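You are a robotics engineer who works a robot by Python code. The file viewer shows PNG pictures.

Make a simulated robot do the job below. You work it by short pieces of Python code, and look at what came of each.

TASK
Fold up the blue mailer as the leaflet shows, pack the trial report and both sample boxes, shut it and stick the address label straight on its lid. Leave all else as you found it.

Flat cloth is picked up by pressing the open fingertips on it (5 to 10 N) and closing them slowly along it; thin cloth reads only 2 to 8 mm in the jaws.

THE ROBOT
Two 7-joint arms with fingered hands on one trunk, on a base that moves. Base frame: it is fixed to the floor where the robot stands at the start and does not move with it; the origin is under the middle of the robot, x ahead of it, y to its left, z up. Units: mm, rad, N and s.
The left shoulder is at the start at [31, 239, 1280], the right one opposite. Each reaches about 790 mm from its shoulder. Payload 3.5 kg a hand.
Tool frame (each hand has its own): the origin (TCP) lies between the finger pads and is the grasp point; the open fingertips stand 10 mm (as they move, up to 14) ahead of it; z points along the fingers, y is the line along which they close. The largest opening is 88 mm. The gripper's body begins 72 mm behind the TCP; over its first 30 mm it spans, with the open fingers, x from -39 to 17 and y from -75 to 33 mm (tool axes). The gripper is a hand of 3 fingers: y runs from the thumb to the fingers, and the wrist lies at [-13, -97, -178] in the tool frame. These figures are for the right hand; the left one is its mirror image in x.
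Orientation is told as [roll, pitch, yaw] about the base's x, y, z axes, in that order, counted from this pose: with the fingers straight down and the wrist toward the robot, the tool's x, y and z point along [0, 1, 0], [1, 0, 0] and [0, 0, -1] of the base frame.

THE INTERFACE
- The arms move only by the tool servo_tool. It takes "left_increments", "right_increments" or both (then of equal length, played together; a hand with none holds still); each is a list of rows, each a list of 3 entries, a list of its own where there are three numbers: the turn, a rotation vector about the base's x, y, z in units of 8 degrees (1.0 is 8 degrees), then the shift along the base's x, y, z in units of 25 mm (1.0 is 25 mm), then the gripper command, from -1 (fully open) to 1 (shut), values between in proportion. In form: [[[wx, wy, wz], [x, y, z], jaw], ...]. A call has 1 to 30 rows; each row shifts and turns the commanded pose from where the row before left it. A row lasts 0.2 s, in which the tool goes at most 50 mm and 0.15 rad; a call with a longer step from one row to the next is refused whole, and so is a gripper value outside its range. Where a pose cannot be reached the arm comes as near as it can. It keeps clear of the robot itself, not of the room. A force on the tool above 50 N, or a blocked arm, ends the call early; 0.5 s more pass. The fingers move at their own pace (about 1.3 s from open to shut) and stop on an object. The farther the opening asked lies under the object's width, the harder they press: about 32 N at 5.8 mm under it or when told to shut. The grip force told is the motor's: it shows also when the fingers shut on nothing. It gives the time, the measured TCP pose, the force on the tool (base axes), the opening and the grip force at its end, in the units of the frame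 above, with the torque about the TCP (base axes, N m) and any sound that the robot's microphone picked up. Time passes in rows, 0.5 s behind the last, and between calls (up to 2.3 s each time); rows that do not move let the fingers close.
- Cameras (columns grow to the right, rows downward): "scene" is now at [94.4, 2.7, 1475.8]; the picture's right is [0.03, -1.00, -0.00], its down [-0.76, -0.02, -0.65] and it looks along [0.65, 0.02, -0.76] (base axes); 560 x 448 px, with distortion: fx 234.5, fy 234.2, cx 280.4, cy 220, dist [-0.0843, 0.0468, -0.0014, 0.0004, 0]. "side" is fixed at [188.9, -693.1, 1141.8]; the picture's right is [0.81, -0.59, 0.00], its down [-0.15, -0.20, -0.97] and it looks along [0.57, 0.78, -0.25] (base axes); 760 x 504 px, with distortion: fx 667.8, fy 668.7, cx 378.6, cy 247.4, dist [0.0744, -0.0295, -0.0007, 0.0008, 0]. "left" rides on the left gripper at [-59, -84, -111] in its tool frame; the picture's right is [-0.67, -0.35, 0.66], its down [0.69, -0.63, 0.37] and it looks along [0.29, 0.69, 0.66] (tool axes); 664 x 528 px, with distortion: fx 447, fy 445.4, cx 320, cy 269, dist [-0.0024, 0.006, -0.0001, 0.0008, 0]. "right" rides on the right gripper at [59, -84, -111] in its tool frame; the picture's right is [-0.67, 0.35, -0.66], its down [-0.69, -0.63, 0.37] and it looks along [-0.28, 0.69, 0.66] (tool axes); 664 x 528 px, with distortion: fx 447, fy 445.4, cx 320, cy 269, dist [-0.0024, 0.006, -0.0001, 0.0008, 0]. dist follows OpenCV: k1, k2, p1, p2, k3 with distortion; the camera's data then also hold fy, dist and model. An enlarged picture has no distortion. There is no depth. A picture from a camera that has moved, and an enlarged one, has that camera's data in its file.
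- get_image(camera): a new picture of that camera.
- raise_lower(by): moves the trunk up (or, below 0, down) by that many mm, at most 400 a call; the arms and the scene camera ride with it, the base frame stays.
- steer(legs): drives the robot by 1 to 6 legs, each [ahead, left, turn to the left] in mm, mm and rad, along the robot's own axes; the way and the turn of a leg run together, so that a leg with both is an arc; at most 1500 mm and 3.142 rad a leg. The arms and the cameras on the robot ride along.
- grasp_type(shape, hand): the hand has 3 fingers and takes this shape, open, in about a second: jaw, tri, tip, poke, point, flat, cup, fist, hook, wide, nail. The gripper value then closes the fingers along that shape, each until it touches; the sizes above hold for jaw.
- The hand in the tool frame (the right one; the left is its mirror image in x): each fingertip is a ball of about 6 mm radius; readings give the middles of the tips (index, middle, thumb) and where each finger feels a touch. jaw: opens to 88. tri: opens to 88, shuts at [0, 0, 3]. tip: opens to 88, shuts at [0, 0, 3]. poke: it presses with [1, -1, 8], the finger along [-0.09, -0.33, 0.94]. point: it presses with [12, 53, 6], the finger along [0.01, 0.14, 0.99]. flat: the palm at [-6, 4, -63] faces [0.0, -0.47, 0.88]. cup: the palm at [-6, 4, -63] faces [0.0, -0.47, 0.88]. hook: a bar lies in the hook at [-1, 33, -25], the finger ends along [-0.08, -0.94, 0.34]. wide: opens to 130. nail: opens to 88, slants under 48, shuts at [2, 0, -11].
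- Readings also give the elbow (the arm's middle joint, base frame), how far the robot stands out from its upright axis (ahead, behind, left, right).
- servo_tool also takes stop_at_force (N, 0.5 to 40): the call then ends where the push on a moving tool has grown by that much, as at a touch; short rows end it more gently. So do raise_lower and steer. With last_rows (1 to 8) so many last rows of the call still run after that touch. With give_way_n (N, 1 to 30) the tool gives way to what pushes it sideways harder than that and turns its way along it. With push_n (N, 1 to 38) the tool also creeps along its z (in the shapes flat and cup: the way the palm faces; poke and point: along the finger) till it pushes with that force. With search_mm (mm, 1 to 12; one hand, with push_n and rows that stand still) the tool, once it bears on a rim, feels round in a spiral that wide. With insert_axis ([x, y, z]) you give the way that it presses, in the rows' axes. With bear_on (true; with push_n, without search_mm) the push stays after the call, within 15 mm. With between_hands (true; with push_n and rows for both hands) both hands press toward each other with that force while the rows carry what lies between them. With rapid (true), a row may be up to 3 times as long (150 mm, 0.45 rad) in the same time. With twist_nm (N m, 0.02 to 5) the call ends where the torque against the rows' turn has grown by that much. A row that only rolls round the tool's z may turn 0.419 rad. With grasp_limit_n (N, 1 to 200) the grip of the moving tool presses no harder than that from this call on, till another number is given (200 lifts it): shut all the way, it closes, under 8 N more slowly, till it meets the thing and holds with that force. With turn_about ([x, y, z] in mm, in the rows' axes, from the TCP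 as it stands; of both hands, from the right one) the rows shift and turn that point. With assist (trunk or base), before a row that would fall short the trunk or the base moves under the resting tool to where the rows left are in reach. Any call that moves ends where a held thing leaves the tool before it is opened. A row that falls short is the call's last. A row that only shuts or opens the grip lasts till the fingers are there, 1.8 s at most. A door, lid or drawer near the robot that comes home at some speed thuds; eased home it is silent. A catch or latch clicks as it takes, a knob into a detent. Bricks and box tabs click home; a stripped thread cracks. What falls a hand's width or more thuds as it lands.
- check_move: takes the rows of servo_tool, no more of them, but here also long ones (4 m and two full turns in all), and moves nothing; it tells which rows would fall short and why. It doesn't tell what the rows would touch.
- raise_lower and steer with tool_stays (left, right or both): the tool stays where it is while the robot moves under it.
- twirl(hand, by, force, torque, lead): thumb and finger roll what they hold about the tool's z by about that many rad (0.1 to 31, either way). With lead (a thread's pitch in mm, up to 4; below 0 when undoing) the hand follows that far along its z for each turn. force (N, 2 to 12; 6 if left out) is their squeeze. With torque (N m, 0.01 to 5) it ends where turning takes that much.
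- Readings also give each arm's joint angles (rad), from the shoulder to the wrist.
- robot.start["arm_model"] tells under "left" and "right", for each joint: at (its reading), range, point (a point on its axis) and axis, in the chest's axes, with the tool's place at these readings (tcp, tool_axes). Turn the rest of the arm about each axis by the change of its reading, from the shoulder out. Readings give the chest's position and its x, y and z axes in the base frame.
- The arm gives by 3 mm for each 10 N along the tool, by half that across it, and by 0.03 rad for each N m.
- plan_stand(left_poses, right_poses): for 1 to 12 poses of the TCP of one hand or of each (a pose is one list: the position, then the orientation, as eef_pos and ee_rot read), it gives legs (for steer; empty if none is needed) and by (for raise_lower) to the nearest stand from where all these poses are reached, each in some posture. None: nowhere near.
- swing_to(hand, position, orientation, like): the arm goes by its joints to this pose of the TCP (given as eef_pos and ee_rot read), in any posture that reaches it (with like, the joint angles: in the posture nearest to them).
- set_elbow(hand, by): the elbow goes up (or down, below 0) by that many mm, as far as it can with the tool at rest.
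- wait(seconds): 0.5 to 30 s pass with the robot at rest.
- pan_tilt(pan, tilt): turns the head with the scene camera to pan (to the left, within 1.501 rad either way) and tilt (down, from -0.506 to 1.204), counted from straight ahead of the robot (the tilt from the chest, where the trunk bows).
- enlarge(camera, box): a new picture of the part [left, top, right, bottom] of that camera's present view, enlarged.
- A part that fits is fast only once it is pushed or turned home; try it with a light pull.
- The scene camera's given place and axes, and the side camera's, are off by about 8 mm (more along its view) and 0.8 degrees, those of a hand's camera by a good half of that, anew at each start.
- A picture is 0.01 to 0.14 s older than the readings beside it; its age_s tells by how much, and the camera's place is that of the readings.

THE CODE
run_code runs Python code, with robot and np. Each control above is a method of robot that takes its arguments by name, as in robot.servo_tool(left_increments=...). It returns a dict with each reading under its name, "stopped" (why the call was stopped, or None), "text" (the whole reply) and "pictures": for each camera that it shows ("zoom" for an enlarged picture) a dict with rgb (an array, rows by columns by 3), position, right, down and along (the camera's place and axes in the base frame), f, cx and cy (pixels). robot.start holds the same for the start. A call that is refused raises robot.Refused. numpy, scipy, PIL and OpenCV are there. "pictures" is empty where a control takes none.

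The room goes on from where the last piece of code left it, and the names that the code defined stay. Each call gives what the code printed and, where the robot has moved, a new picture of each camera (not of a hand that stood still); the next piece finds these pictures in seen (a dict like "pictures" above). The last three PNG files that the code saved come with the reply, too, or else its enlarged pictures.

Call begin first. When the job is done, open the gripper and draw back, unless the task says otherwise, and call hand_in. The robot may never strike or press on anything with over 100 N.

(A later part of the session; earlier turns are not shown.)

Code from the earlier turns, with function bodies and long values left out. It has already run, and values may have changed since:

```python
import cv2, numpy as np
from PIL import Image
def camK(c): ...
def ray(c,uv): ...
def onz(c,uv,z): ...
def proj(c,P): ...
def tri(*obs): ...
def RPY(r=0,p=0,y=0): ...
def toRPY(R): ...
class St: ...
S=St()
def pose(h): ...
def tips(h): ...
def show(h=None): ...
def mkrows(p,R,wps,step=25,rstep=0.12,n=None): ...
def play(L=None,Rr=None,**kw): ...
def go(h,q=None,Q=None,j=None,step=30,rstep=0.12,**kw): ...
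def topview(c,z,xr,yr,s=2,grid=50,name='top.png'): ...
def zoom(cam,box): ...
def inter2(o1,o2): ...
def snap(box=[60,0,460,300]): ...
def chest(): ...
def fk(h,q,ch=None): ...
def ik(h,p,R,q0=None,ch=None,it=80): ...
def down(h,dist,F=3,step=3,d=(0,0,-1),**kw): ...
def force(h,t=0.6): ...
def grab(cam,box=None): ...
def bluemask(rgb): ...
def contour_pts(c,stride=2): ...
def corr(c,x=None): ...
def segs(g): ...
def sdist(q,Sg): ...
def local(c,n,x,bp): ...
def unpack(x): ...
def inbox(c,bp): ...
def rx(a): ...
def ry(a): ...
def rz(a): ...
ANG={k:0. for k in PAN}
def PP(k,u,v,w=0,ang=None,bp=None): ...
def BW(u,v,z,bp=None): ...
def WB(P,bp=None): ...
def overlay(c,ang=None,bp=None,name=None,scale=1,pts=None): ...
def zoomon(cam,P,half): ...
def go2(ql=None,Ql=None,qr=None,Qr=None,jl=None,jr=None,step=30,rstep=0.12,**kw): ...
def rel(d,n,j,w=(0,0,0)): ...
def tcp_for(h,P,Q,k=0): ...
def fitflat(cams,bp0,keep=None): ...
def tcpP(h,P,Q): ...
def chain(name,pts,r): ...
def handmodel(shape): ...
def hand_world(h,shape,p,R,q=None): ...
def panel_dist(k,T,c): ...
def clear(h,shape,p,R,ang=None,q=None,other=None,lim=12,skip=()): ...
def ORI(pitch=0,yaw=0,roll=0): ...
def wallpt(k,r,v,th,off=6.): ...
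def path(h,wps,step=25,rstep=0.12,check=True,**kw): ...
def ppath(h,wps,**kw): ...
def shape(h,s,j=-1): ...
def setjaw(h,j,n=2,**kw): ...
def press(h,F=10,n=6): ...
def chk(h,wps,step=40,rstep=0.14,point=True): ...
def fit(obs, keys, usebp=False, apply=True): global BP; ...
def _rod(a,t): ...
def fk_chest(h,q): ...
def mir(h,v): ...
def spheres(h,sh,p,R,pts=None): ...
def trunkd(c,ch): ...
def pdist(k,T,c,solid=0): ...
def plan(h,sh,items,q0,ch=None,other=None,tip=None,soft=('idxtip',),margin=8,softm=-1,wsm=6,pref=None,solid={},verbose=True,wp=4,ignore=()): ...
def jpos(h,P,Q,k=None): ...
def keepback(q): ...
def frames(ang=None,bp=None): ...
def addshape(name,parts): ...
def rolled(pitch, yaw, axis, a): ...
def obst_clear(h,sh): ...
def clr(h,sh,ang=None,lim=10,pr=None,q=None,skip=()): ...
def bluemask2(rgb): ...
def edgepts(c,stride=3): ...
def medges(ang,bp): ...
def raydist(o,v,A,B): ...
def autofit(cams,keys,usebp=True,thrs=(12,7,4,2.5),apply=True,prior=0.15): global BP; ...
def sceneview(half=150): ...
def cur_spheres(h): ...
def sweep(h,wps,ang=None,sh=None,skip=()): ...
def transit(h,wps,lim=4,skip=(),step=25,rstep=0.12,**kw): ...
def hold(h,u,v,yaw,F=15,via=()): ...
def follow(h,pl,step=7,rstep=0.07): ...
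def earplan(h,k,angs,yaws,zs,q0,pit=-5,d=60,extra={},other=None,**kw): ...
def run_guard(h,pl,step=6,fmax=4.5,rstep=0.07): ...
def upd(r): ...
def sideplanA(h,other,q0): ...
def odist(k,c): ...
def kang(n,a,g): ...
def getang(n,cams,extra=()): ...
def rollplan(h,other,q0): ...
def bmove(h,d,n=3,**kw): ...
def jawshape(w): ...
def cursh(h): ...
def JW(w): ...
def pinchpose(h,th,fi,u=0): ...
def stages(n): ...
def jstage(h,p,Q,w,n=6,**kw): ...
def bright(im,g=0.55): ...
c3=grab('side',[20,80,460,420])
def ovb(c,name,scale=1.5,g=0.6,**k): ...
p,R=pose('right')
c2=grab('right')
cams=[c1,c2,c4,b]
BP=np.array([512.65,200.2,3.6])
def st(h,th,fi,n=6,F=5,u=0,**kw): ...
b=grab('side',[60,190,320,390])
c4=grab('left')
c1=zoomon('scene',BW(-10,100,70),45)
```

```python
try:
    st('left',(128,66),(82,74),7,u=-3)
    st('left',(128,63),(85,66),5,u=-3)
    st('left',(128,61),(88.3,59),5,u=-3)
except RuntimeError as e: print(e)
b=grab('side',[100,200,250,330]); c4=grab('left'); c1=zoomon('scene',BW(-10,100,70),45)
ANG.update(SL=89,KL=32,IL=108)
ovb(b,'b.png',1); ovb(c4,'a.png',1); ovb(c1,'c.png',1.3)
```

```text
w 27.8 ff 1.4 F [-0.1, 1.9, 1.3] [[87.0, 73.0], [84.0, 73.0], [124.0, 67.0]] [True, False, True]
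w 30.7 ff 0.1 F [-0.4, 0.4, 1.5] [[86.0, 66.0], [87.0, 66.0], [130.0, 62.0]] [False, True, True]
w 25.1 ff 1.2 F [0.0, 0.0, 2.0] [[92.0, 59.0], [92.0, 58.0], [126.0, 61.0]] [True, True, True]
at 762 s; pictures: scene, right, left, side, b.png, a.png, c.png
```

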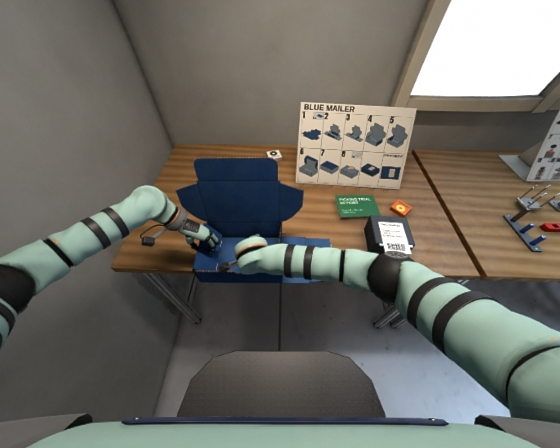

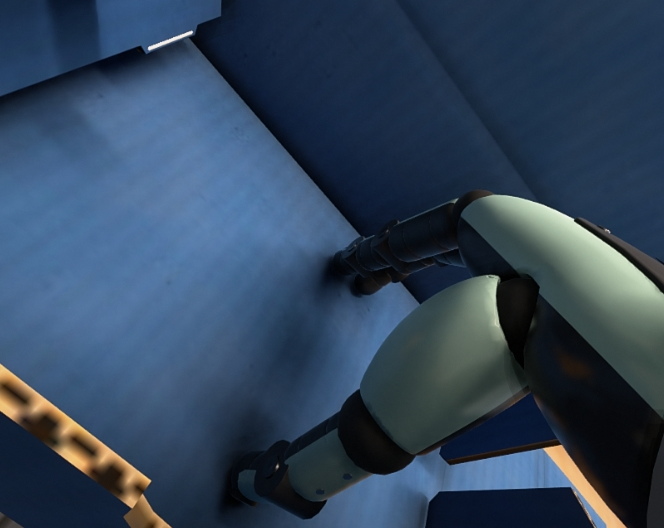

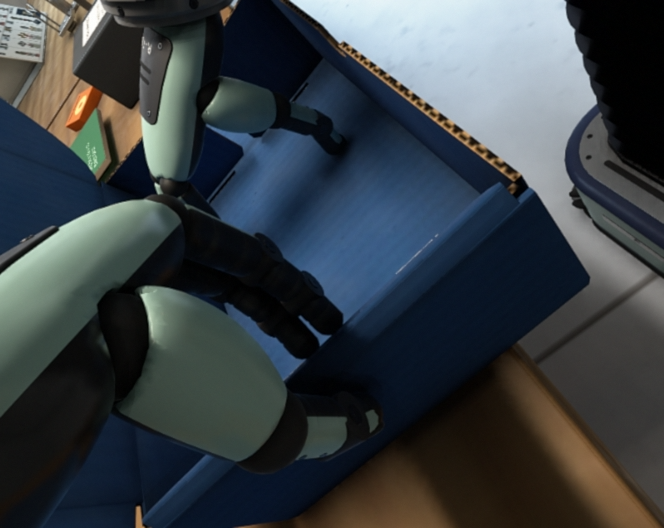

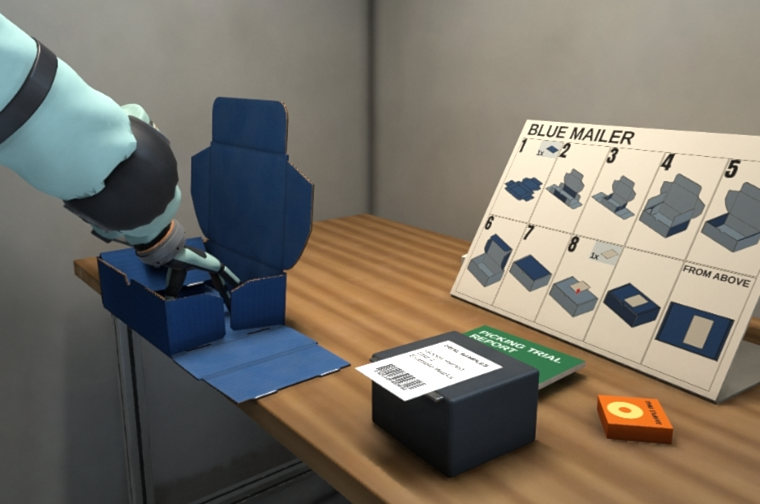

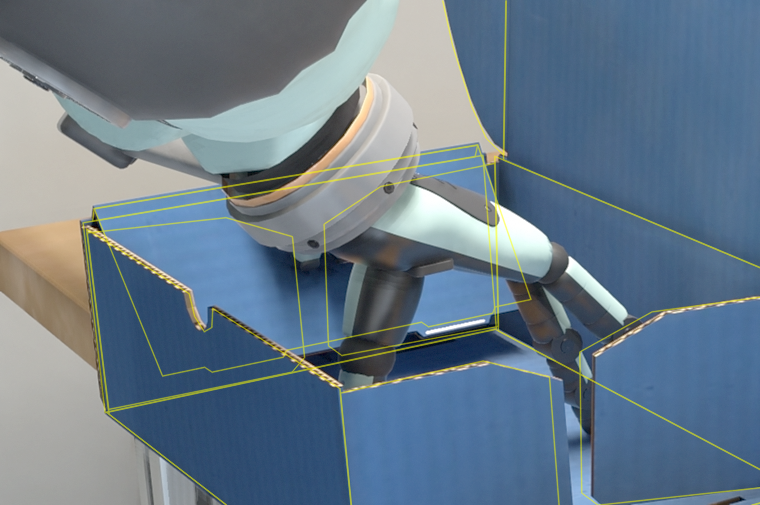

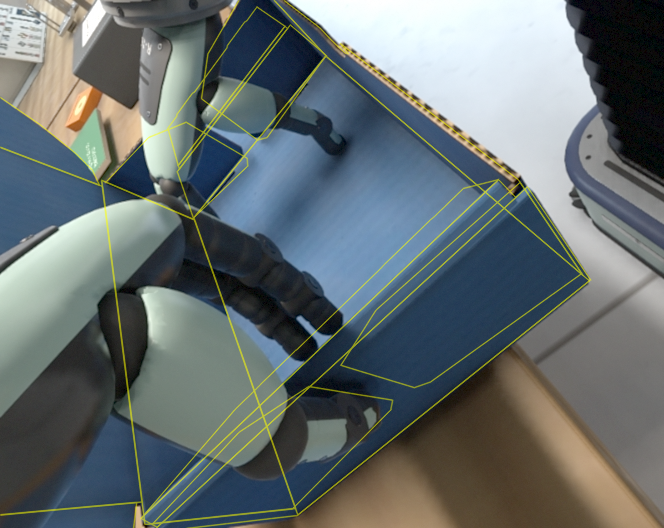

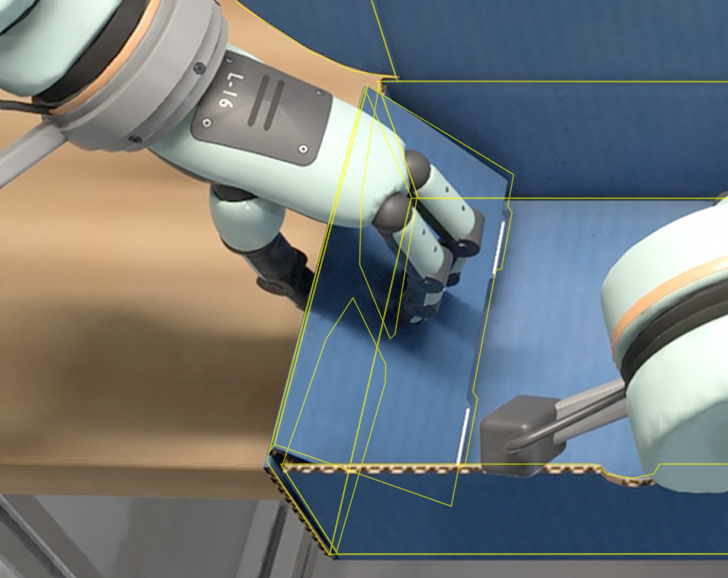

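```python
try:
    st('left',(128,56),(95,50),6,u=-3)
    st('left',(128,50),(101,44),6,u=-3)
except RuntimeError as e: print(e)
b=grab('side',[100,200,250,330]); c4=grab('left'); c1=zoomon('scene',BW(-10,100,70),45); c2=grab('right',[0,0,332,264])
ANG.update(SL=89,KL=62,IL=108)
ovb(c2,'b.png',1); ovb(c4,'a.png',1); ovb(c1,'c.png',1.3)
```

```text
w 18.2 ff 0.9 F [-0.7, -1.0, 1.5] [[97.0, 48.0], [96.0, 49.0], [126.0, 56.0]] [True, True, True]
w 15.2 ff 1.5 F [0.9, -4.3, 2.7] [[100.0, 44.0], [101.0, 44.0], [124.0, 49.0]] [True, True, True]
at 770 s; pictures: scene, left, side, b.png, a.png, c.png
```

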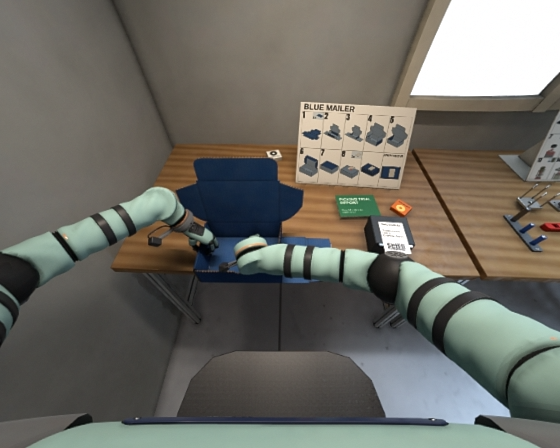

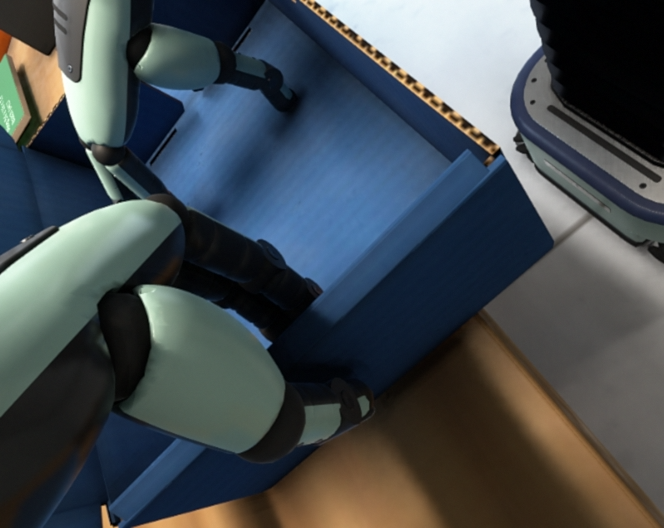

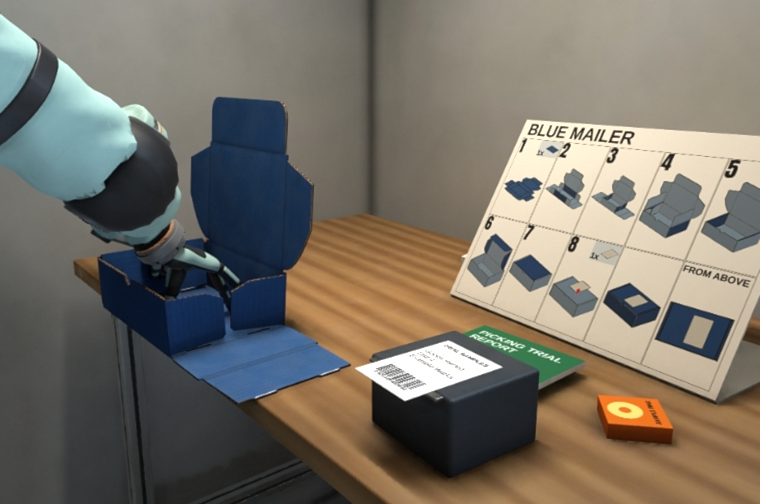

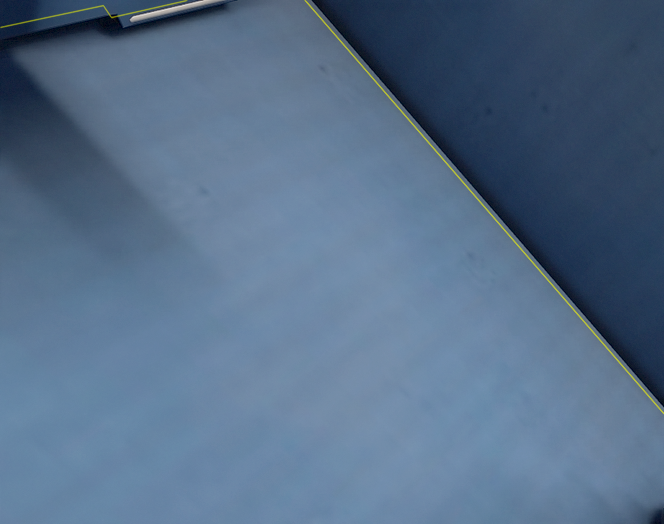

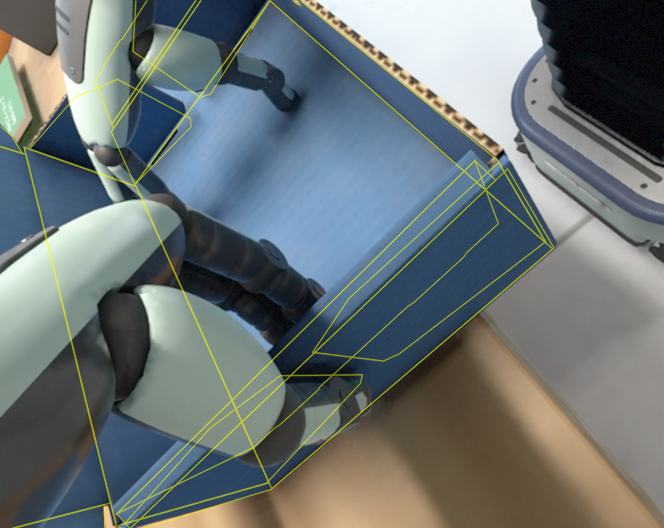

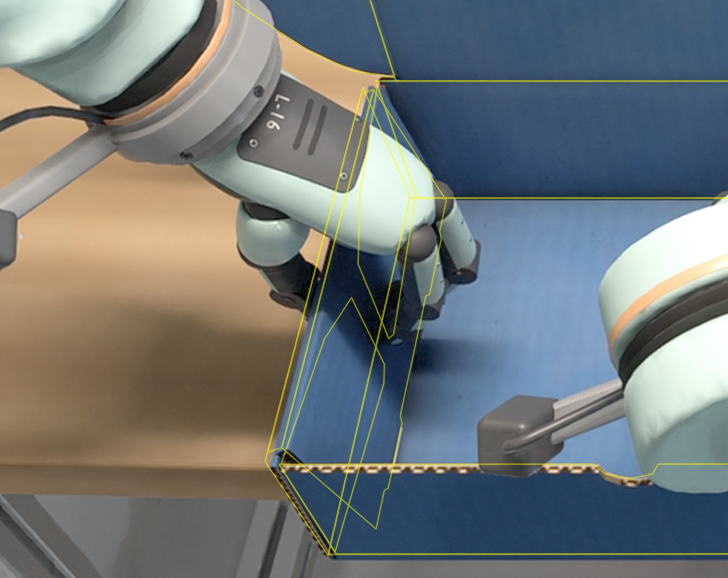

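```python
r=play(rel(rz(BP[2])@np.array([0,2.5,-3]),4,JW(9))+rel([0,0,0],2,JW(9)),None,stop_at_force=6); print(r['text'][:900]); print(np.round(WB(tips('left')),1))
c4=grab('left'); c1=zoomon('scene',BW(-10,100,70),45); c2=grab('right',[0,0,220,170])
ANG.update(SL=90,KL=78,IL=100)
ovb(c2,'b.png',1); ovb(c4,'a.png',1); ovb(c1,'c.png',1.3)
```

```text
clock: 773.3
left_eef_pos: [502.2, 315.6, 846.5]
left_ee_rot: [0.0, 0.211, -1.511]
left_force: [0.5, -3.2, 1.3]
left_mean force: [-0.23, -3.24, 1.91]
left_moment: [-0.07, 0.02, -0.01]
left_grip_width: 13.3
left_finger_force: 11.8
left_shape: jaw
left_fingertips: [[-5.2, 12.3, 2.8], [9.1, 11.9, 2.7], [0.3, -8.1, 0.7]]
left_touch: [[-5.2, 9.0, 3.7], [8.9, 9.5, 4.4], [-0.3, -4.1, 0.3]]
left_joint angles: [0.775, 0.895, -0.969, 1.447, 1.894, -1.302, -0.698]
left_elbow: [264.9, 501.3, 1117.5]
right_eef_pos: [514.6, 161.4, 811.1]
right_ee_rot: [-0.003, -0.022, 0.098]
right_force: [-2.2, -0.6, 15.1]
right_mean force: [-1.92, -0.16, 14.88]
right_still pressing with: 15
right_moment: [-0.03, -0.71, -0.02]
right_grip_width: 82.2
right_finger_force: 0.1
right_shape: jaw
right_fingertips: [[5.3, 48.4, 3.1], [-9.1, 50.7, 4.1], [-0.2, -48.6, 1.5]]
right_touch: [-, [-8.3, 53.4, 9.7], [0.1, -48.2, 7.0]]
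[[ -8.4 104.4  41.2]
 [  5.9 104.7  41.4]
 [ -2.9 123.9  47.5]]
at 774 s; pictures: scene, right, side, b.png, a.png, c.png
```

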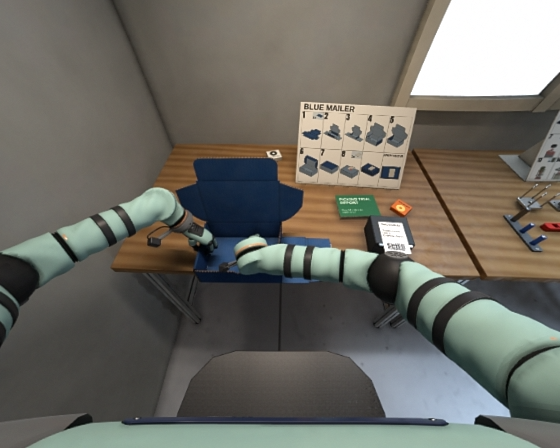

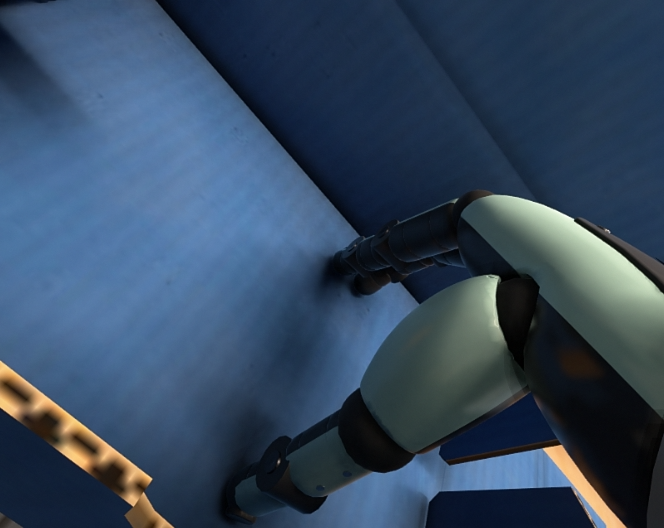

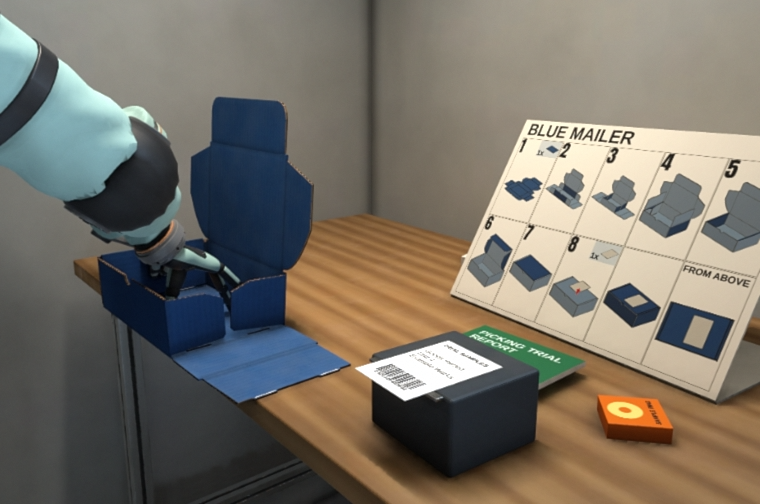

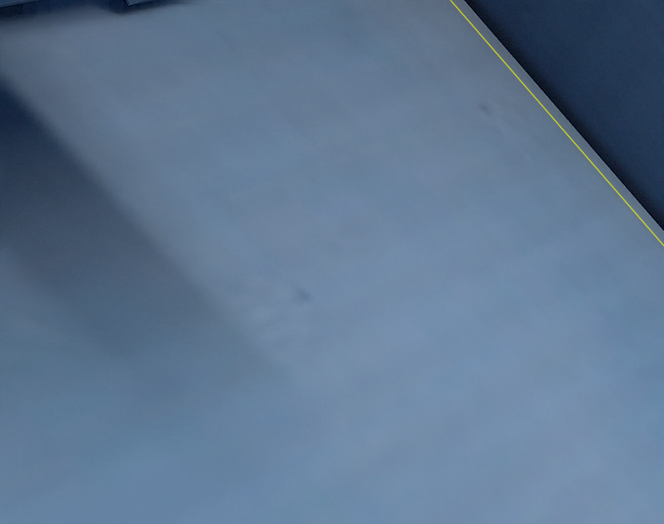

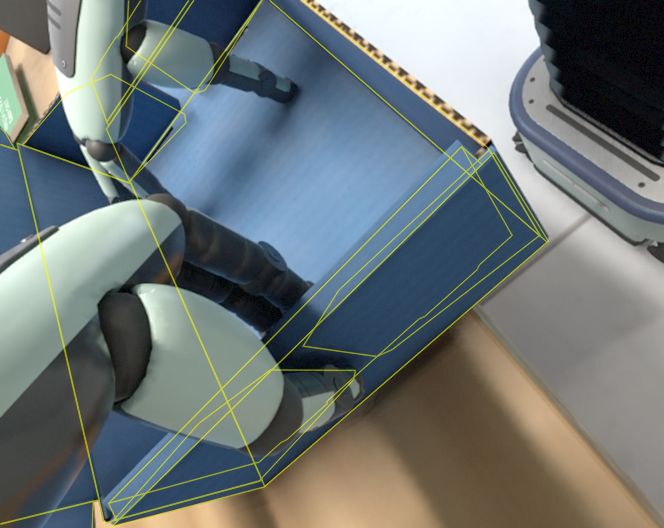

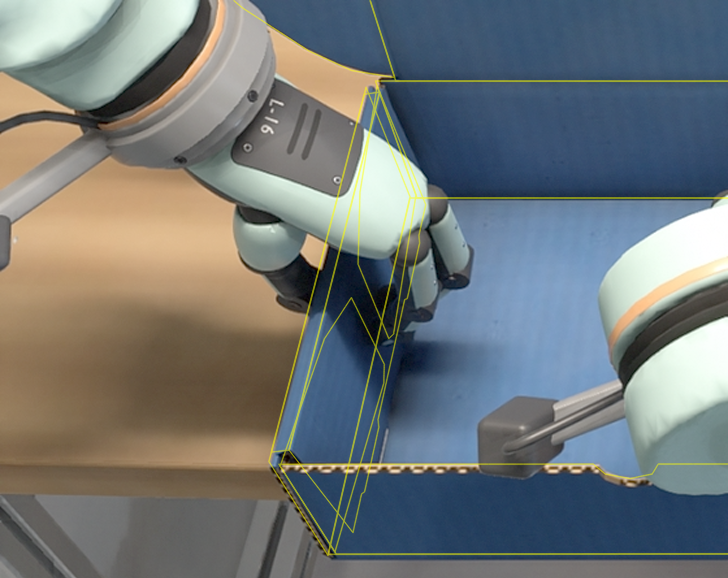

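```python
r=play(rel([0,0,0],5,JW(3)),None,grasp_limit_n=22); print([l for l in r['text'].split('\n') if 'right_' not in l and 'joint' not in l]); print(np.round(WB(tips('left')),1))
c4=grab('left'); c1=zoomon('scene',BW(-10,100,50),40); c2=grab('right',[0,0,220,170])
ovb(c2,'b.png',1); ovb(c4,'a.png',1); Image.fromarray(bright(c1['rgb'])).resize((840,672)).save('c.png')
```

```text
['clock: 777.3', 'left_eef_pos: [500.6, 315.4, 846.4]', 'left_ee_rot: [-0.001, 0.211, -1.511]', 'left_force: [-2.3, -3.2, 0.9]', 'left_mean force: [-1.02, -2.98, 1.3]', 'left_moment: [-0.07, 0.03, -0.03]', 'left_grip_width: 10.7', 'left_finger_force: 22.0', 'left_shape: jaw', 'left_fingertips: [[-2.4, 10.1, 2.1], [9.9, 11.0, 3.1], [0.5, -7.3, 0.5]]', 'left_touch: [[-3.3, 6.1, 3.4], [9.9, 7.5, 3.8], [1.7, -3.5, -0.4]]', 'left_elbow: [264.9, 501.3, 1117.5]', 'trunk travel left (down, up): [-323.0, 132.0]', 'robot x, y, heading: [59.8, 59.5, 0.056]', 'stands out: [524.0, 256.0, 506.0, 303.0]', 'chest position: [46.5, 56.7, 1246.4]', 'chest axes: [[0.9973, 0.0555, -0.048], [-0.0556, 0.9985, -0.0005], [0.0479, 0.0031, 0.9988]]', 'head pan, tilt: [0.002, 0.85]', 'stops so far: 2, the hardest at 51 N']
[[ -7.2 106.3  42.2]
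 [  5.1 105.6  41.1]
 [ -4.3 123.   47.4]]
at 778 s; pictures: scene, right, side, b.png, a.png, c.png
```

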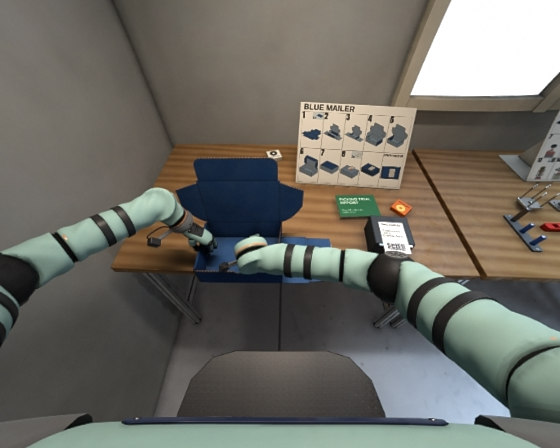

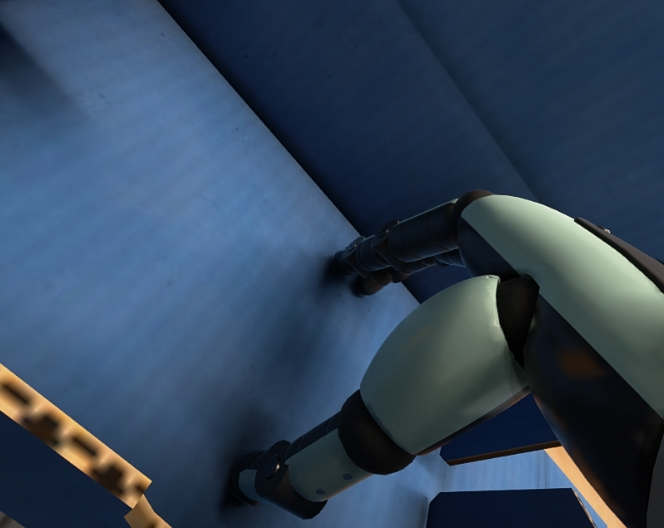

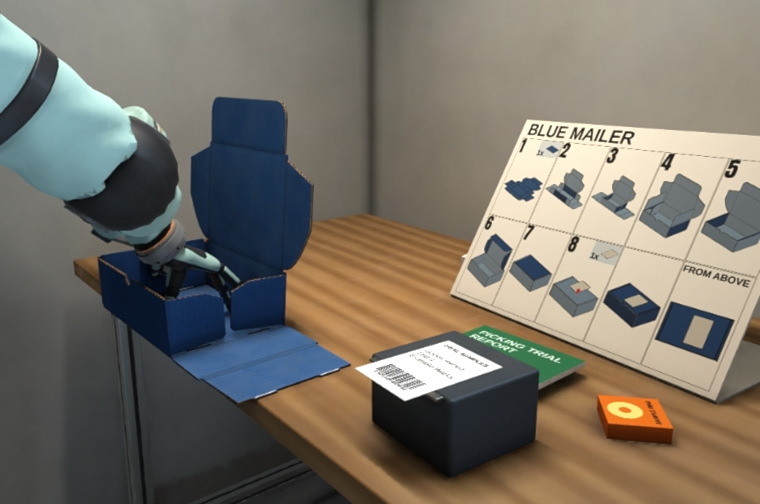

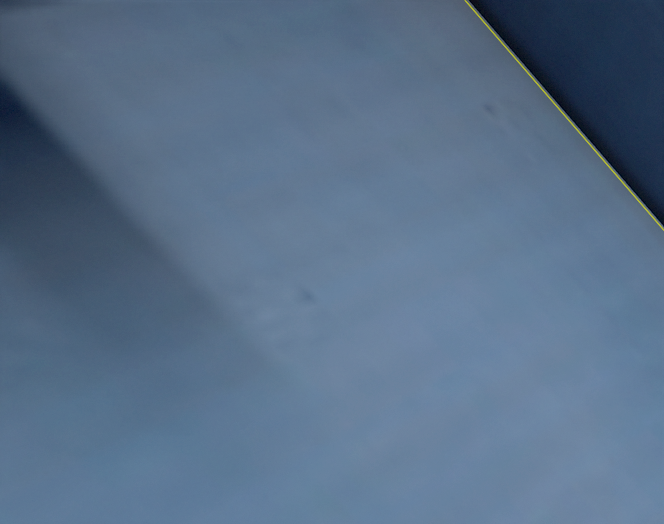

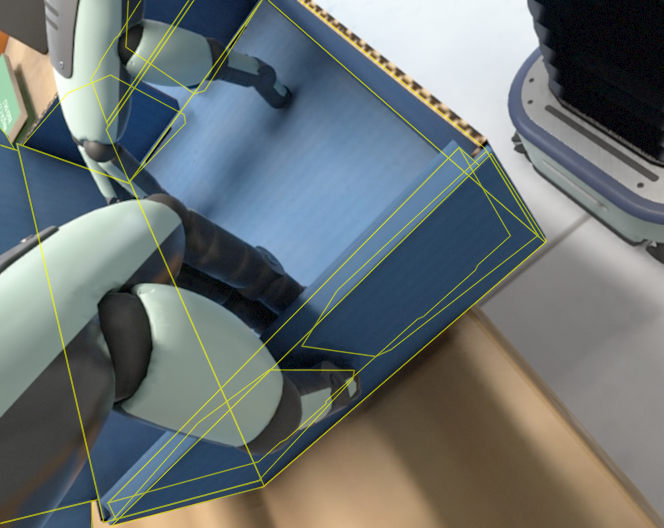

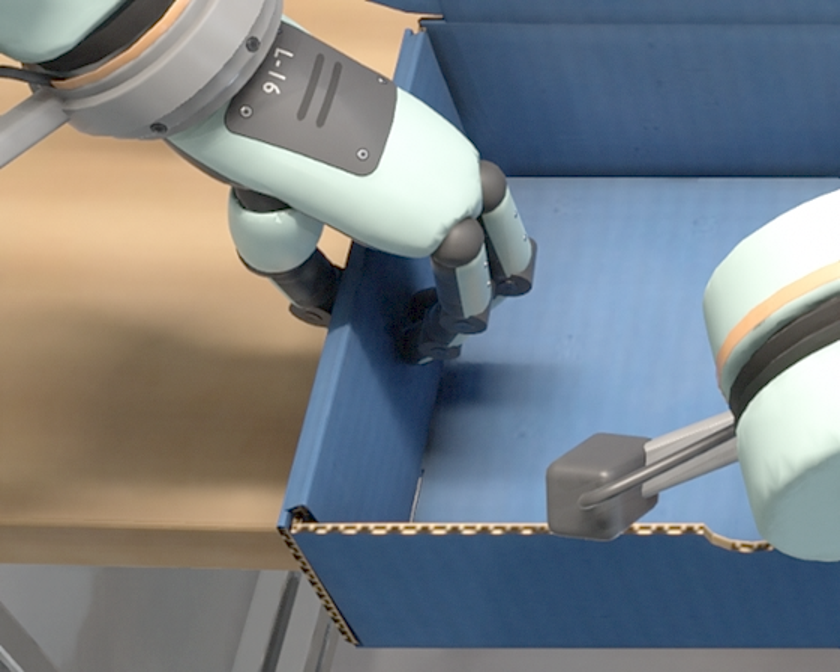

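```python
C=corr(c1); s=840/c1['rgb'].shape[1]
for uv in [(443,365),(426,450),(414,518),(420,480)]:
    print(np.round(WB(onz(C,np.array(uv)/s,803.5)),1))
for uv in [(294,528),(283,525),(290,508),(303,506),(316,520),(422,20),(410,30)]:
    print(uv,np.round(WB(onz(C,np.array(uv)/s,877)),1))
a=zoomon('scene',BW(-50,105,40),20); Image.fromarray(bright(a['rgb'])).resize((840,672)).save('c.png')
b=zoomon('left',BW(-75,116,75),50); Image.fromarray(bright(b['rgb'])).save('b.png')
d=grab('side',[90,235,220,335]); Image.fromarray(bright(d['rgb'])).save('a.png')
```

```text
[  7.1 110.4   3.5]
[-22.  109.9   3.5]
[-44.3 109.    3.5]
[-32.  109.7   3.5]
(294, 528) [-84.3 114.   77. ]
(283, 525) [-83.5 117.1  77. ]
(290, 508) [-78.6 116.4  77. ]
(303, 506) [-78.1 113.2  77. ]
(316, 520) [-82.  108.9  77. ]
(422, 20) [ 83.7 114.2  77. ]
(410, 30) [ 79.8 117.1  77. ]
at 781 s; pictures: c.png, b.png, a.png
```

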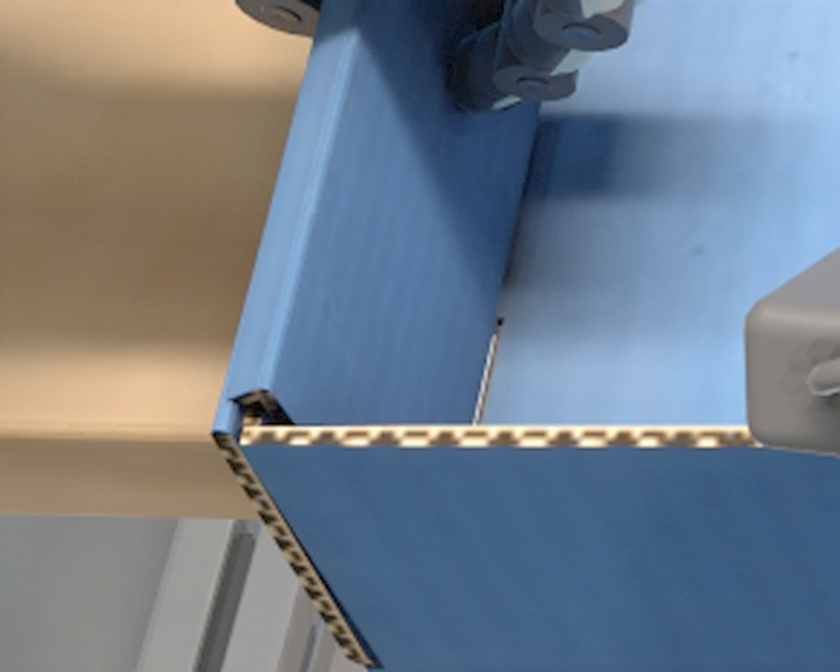

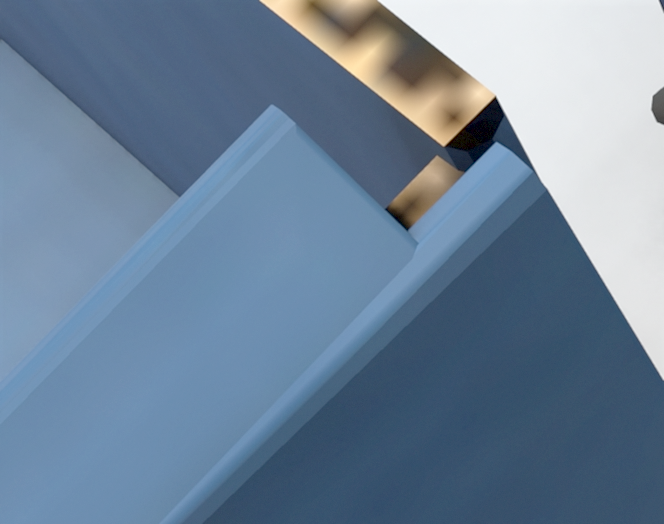

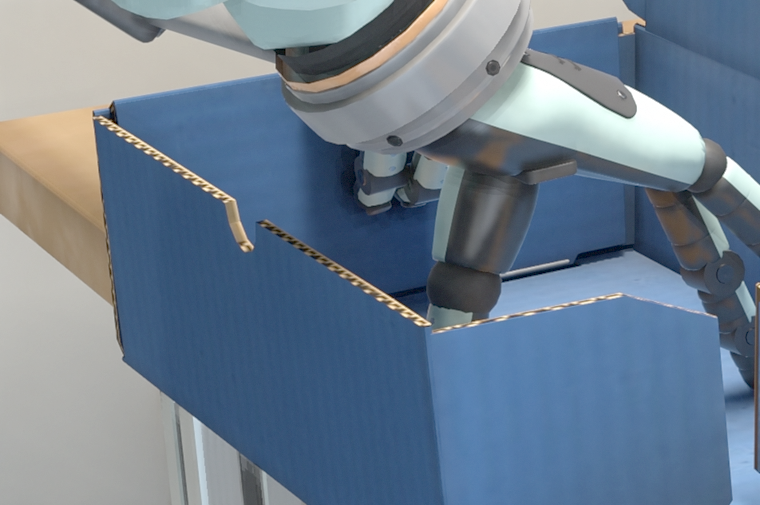

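```python
def txt(r,h=None): print([l for l in r['text'].split('\n') if not any(k in l for k in ('joint','elbow','trunk travel','robot x','stands out','chest','head pan','shape')) and not (h and l.startswith('right_' if h=='left' else 'left_'))])
r=play(rel([0,0,-6],6,S.jaw['left'])+rel([0,0,0],2,S.jaw['left']),None,stop_at_force=16); txt(r,'left')
d=grab('side',[90,235,220,335]); Image.fromarray(bright(d['rgb'])).save('a.png')
a=zoomon('scene',BW(-50,105,40),20); Image.fromarray(bright(a['rgb'])).resize((840,672)).save('c.png')
```

```text
['clock: 784.9', 'left_eef_pos: [502.9, 316.8, 844.4]', 'left_ee_rot: [0.002, 0.211, -1.509]', 'left_force: [-1.2, -2.7, 10.5]', 'left_mean force: [-1.66, -2.38, 10.29]', 'left_moment: [-0.11, -0.02, 0.02]', 'left_grip_width: 10.6', 'left_finger_force: 21.6', 'left_fingertips: [[-7.5, 9.3, 2.7], [10.0, 10.5, 1.1], [0.5, -7.3, 0.5]]', 'left_touch: [[-6.5, 6.1, 3.7], [10.0, 5.8, 3.4], [0.9, -3.3, -0.5]]', 'stops so far: 2, the hardest at 51 N']
at 786 s; pictures: scene, side, a.png, c.png
```

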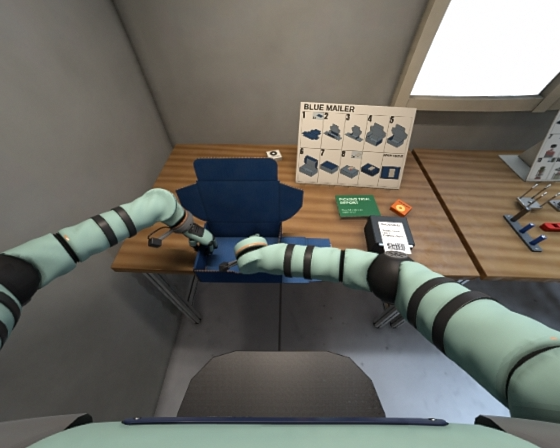

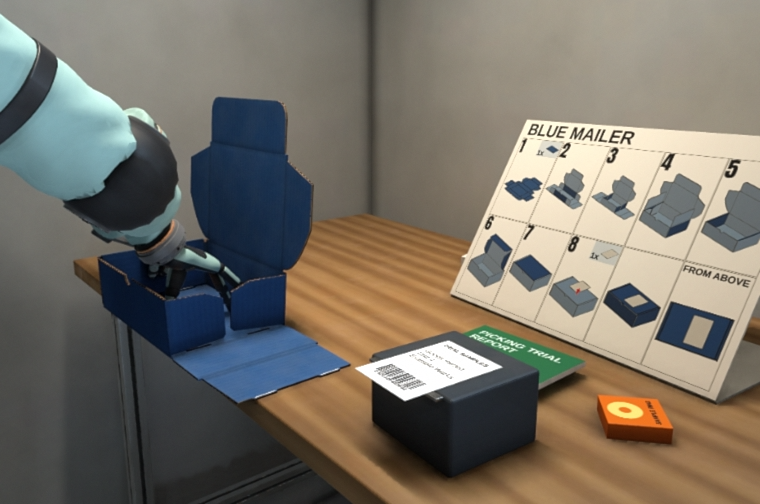

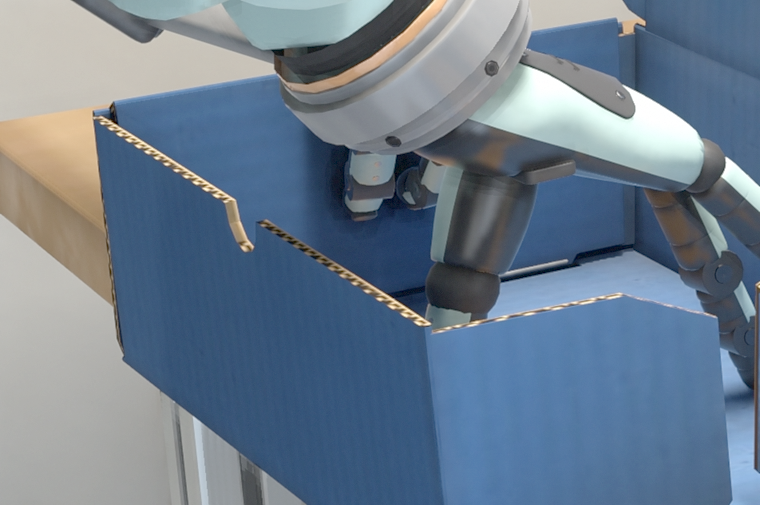

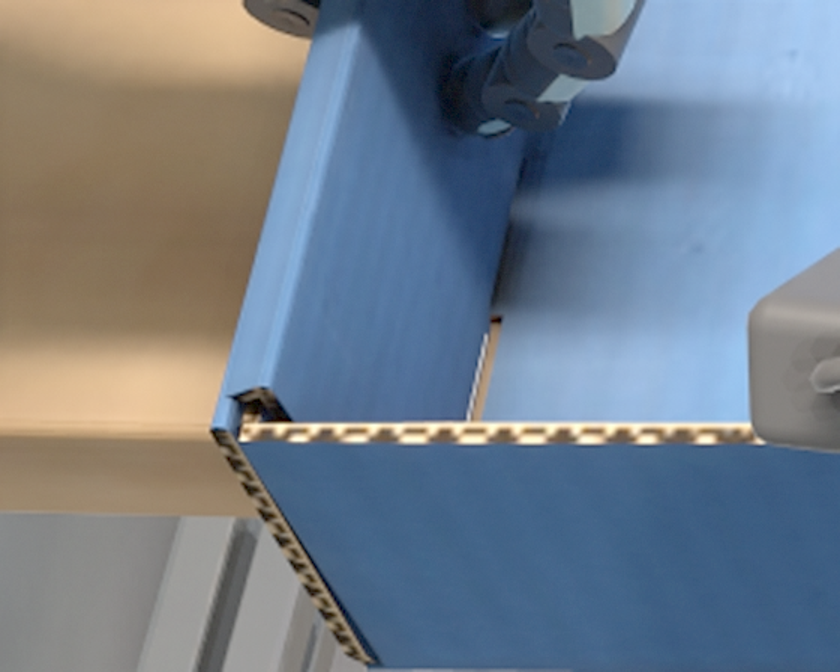

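```python
r=play(rel([0,0,3],3,JW(20))+rel([0,0,0],3,JW(20)),None); txt(r,'left')
d=grab('side',[90,235,220,335]); Image.fromarray(bright(d['rgb'])).save('a.png')
a=zoomon('scene',BW(-50,105,40),20); Image.fromarray(bright(a['rgb'])).resize((840,672)).save('c.png')
```

```text
['clock: 789.5', 'left_eef_pos: [501.1, 316.0, 843.3]', 'left_ee_rot: [0.001, 0.215, -1.508]', 'left_force: [0.6, -1.3, 1.0]', 'left_mean force: [0.22, -0.97, 0.66]', 'left_moment: [-0.02, 0.01, -0.02]', 'left_grip_width: 20.0', 'left_finger_force: 0.0', 'left_fingertips: [[-5.3, 14.7, 3.0], [10.6, 15.0, 2.8], [0.1, -12.0, 1.0]]', 'left_touch: [[-4.1, 9.8, 3.6], [10.5, 10.7, 3.1], -]', 'stops so far: 2, the hardest at 51 N']
at 790 s; pictures: scene, left, side, a.png, c.png
```

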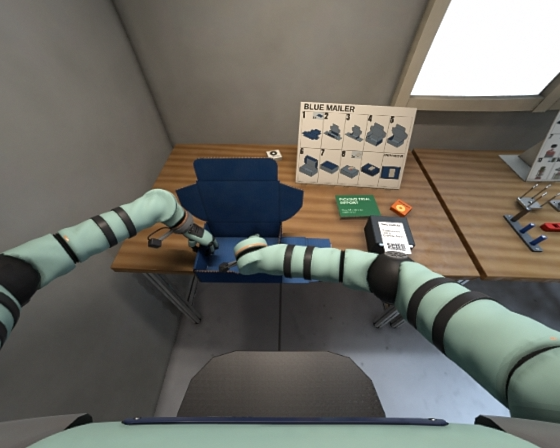

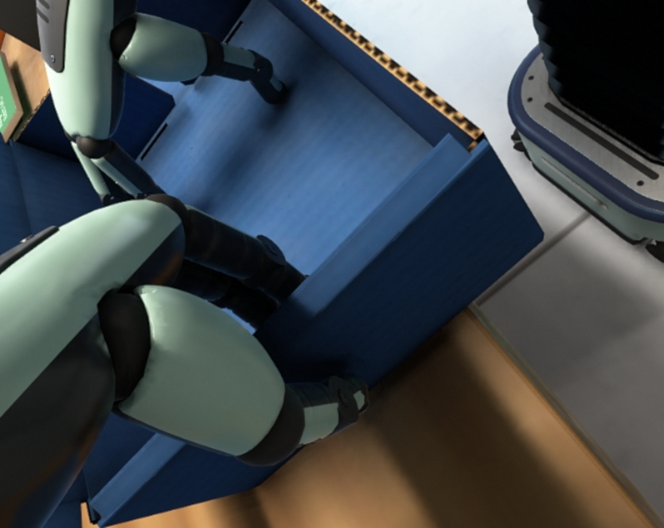

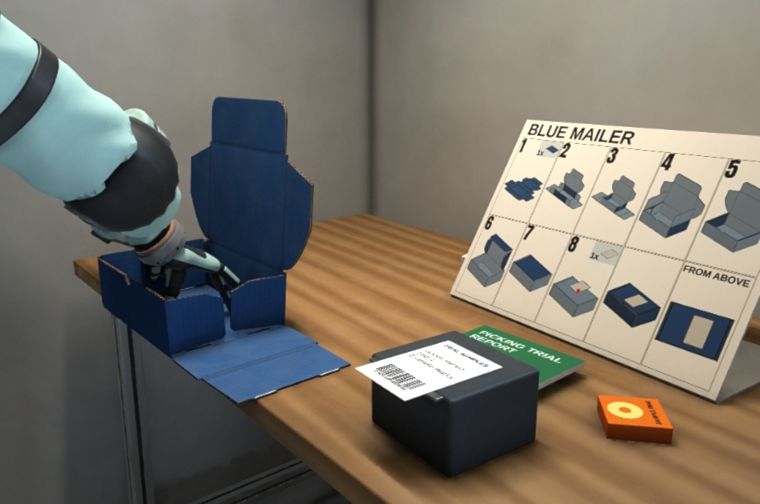

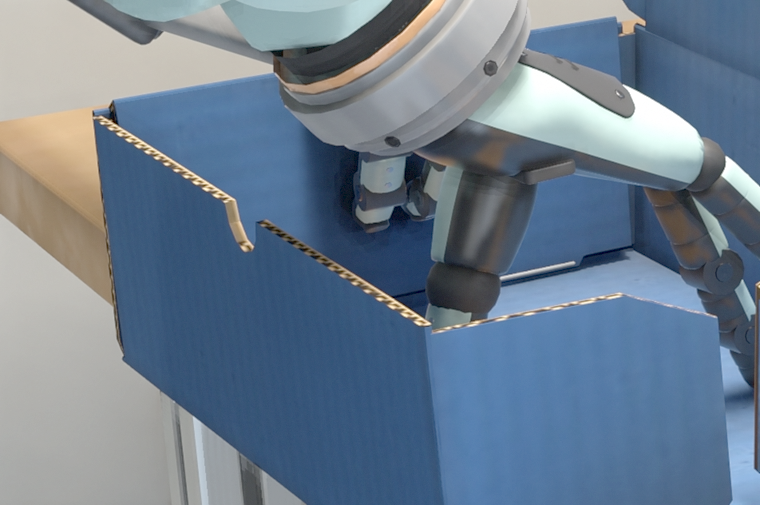

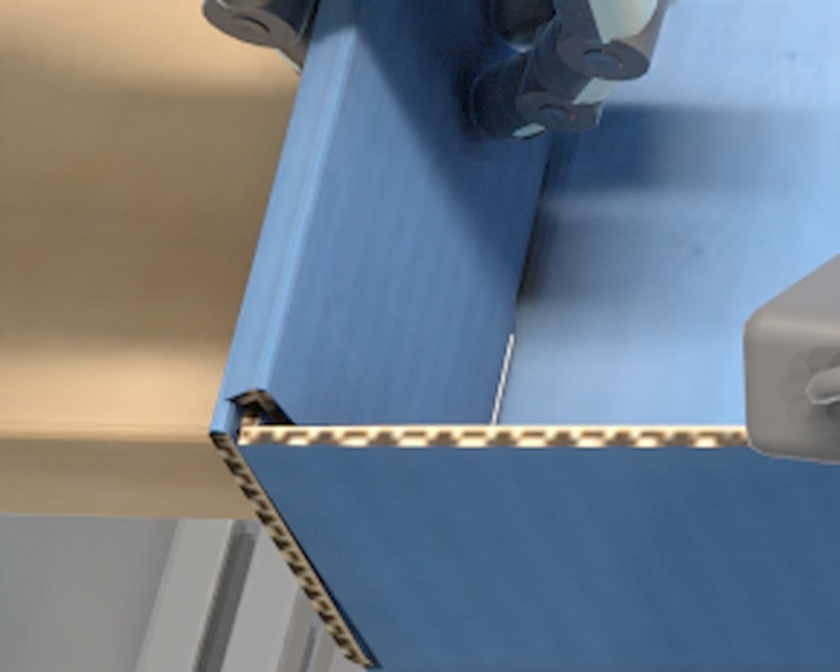

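```python
p,R=pose('left'); print(np.round(WB(p),1),np.round(WB(tips('left')),1))
Q=ORI(4,-90); 
r=path('left',[(BW(-3,116,30),Q)],step=2.5,stop_at_force=5); txt(r,'left'); print(np.round(WB(tips('left')),1))
if not r.get('stopped'):
    r=down('left',16,F=5,step=2); txt(r,'left'); print(np.round(WB(tips('left')),1))
d=grab('side',[90,235,220,335]); Image.fromarray(bright(d['rgb'])).save('a.png')
a=zoomon('scene',BW(-20,105,60),35); Image.fromarray(bright(a['rgb'])).resize((840,672)).save('c.png')
```

```text
[ -4.3 116.3  43.3] [[ -9.6 102.6  37.2]
 [  6.3 102.2  37.4]
 [ -4.2 128.2  44.9]]
['clock: 793.9', 'left_eef_pos: [502.0, 316.7, 829.7]', 'left_ee_rot: [-0.001, 0.07, -1.509]', 'left_force: [0.4, -0.9, 0.3]', 'left_moment: [-0.01, 0.03, 0.02]', 'left_grip_width: 19.9', 'left_finger_force: 0.1', 'left_fingertips: [[-4.8, 13.5, 1.7], [9.8, 13.7, 1.6], [0.1, -12.0, 1.0]]', 'left_touch: [[-5.2, 9.6, 3.4], -, -]', 'stops so far: 2, the hardest at 51 N']
[[ -8.1 103.6  27.1]
 [  6.5 103.4  27.1]
 [ -3.2 129.   29.5]]
['clock: 796.1', 'left_eef_pos: [503.6, 316.6, 814.1]', 'left_ee_rot: [-0.001, 0.07, -1.509]', 'left_force: [0.4, -1.4, 0.6]', 'left_moment: [0.01, -0.03, 0.04]', 'left_grip_width: 20.5', 'left_finger_force: 0.1', 'left_fingertips: [[-5.7, 13.6, 2.7], [9.3, 14.5, 2.4], [0.1, -12.0, 1.0]]', 'left_touch: [[-6.0, 9.6, 3.3], -, -]', 'stops so far: 2, the hardest at 51 N']
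[[ -7.4 103.4  10.5]
 [  7.6 102.4  10.7]
 [ -1.6 128.8  13.9]]
at 797 s; pictures: scene, left, side, a.png, c.png
```

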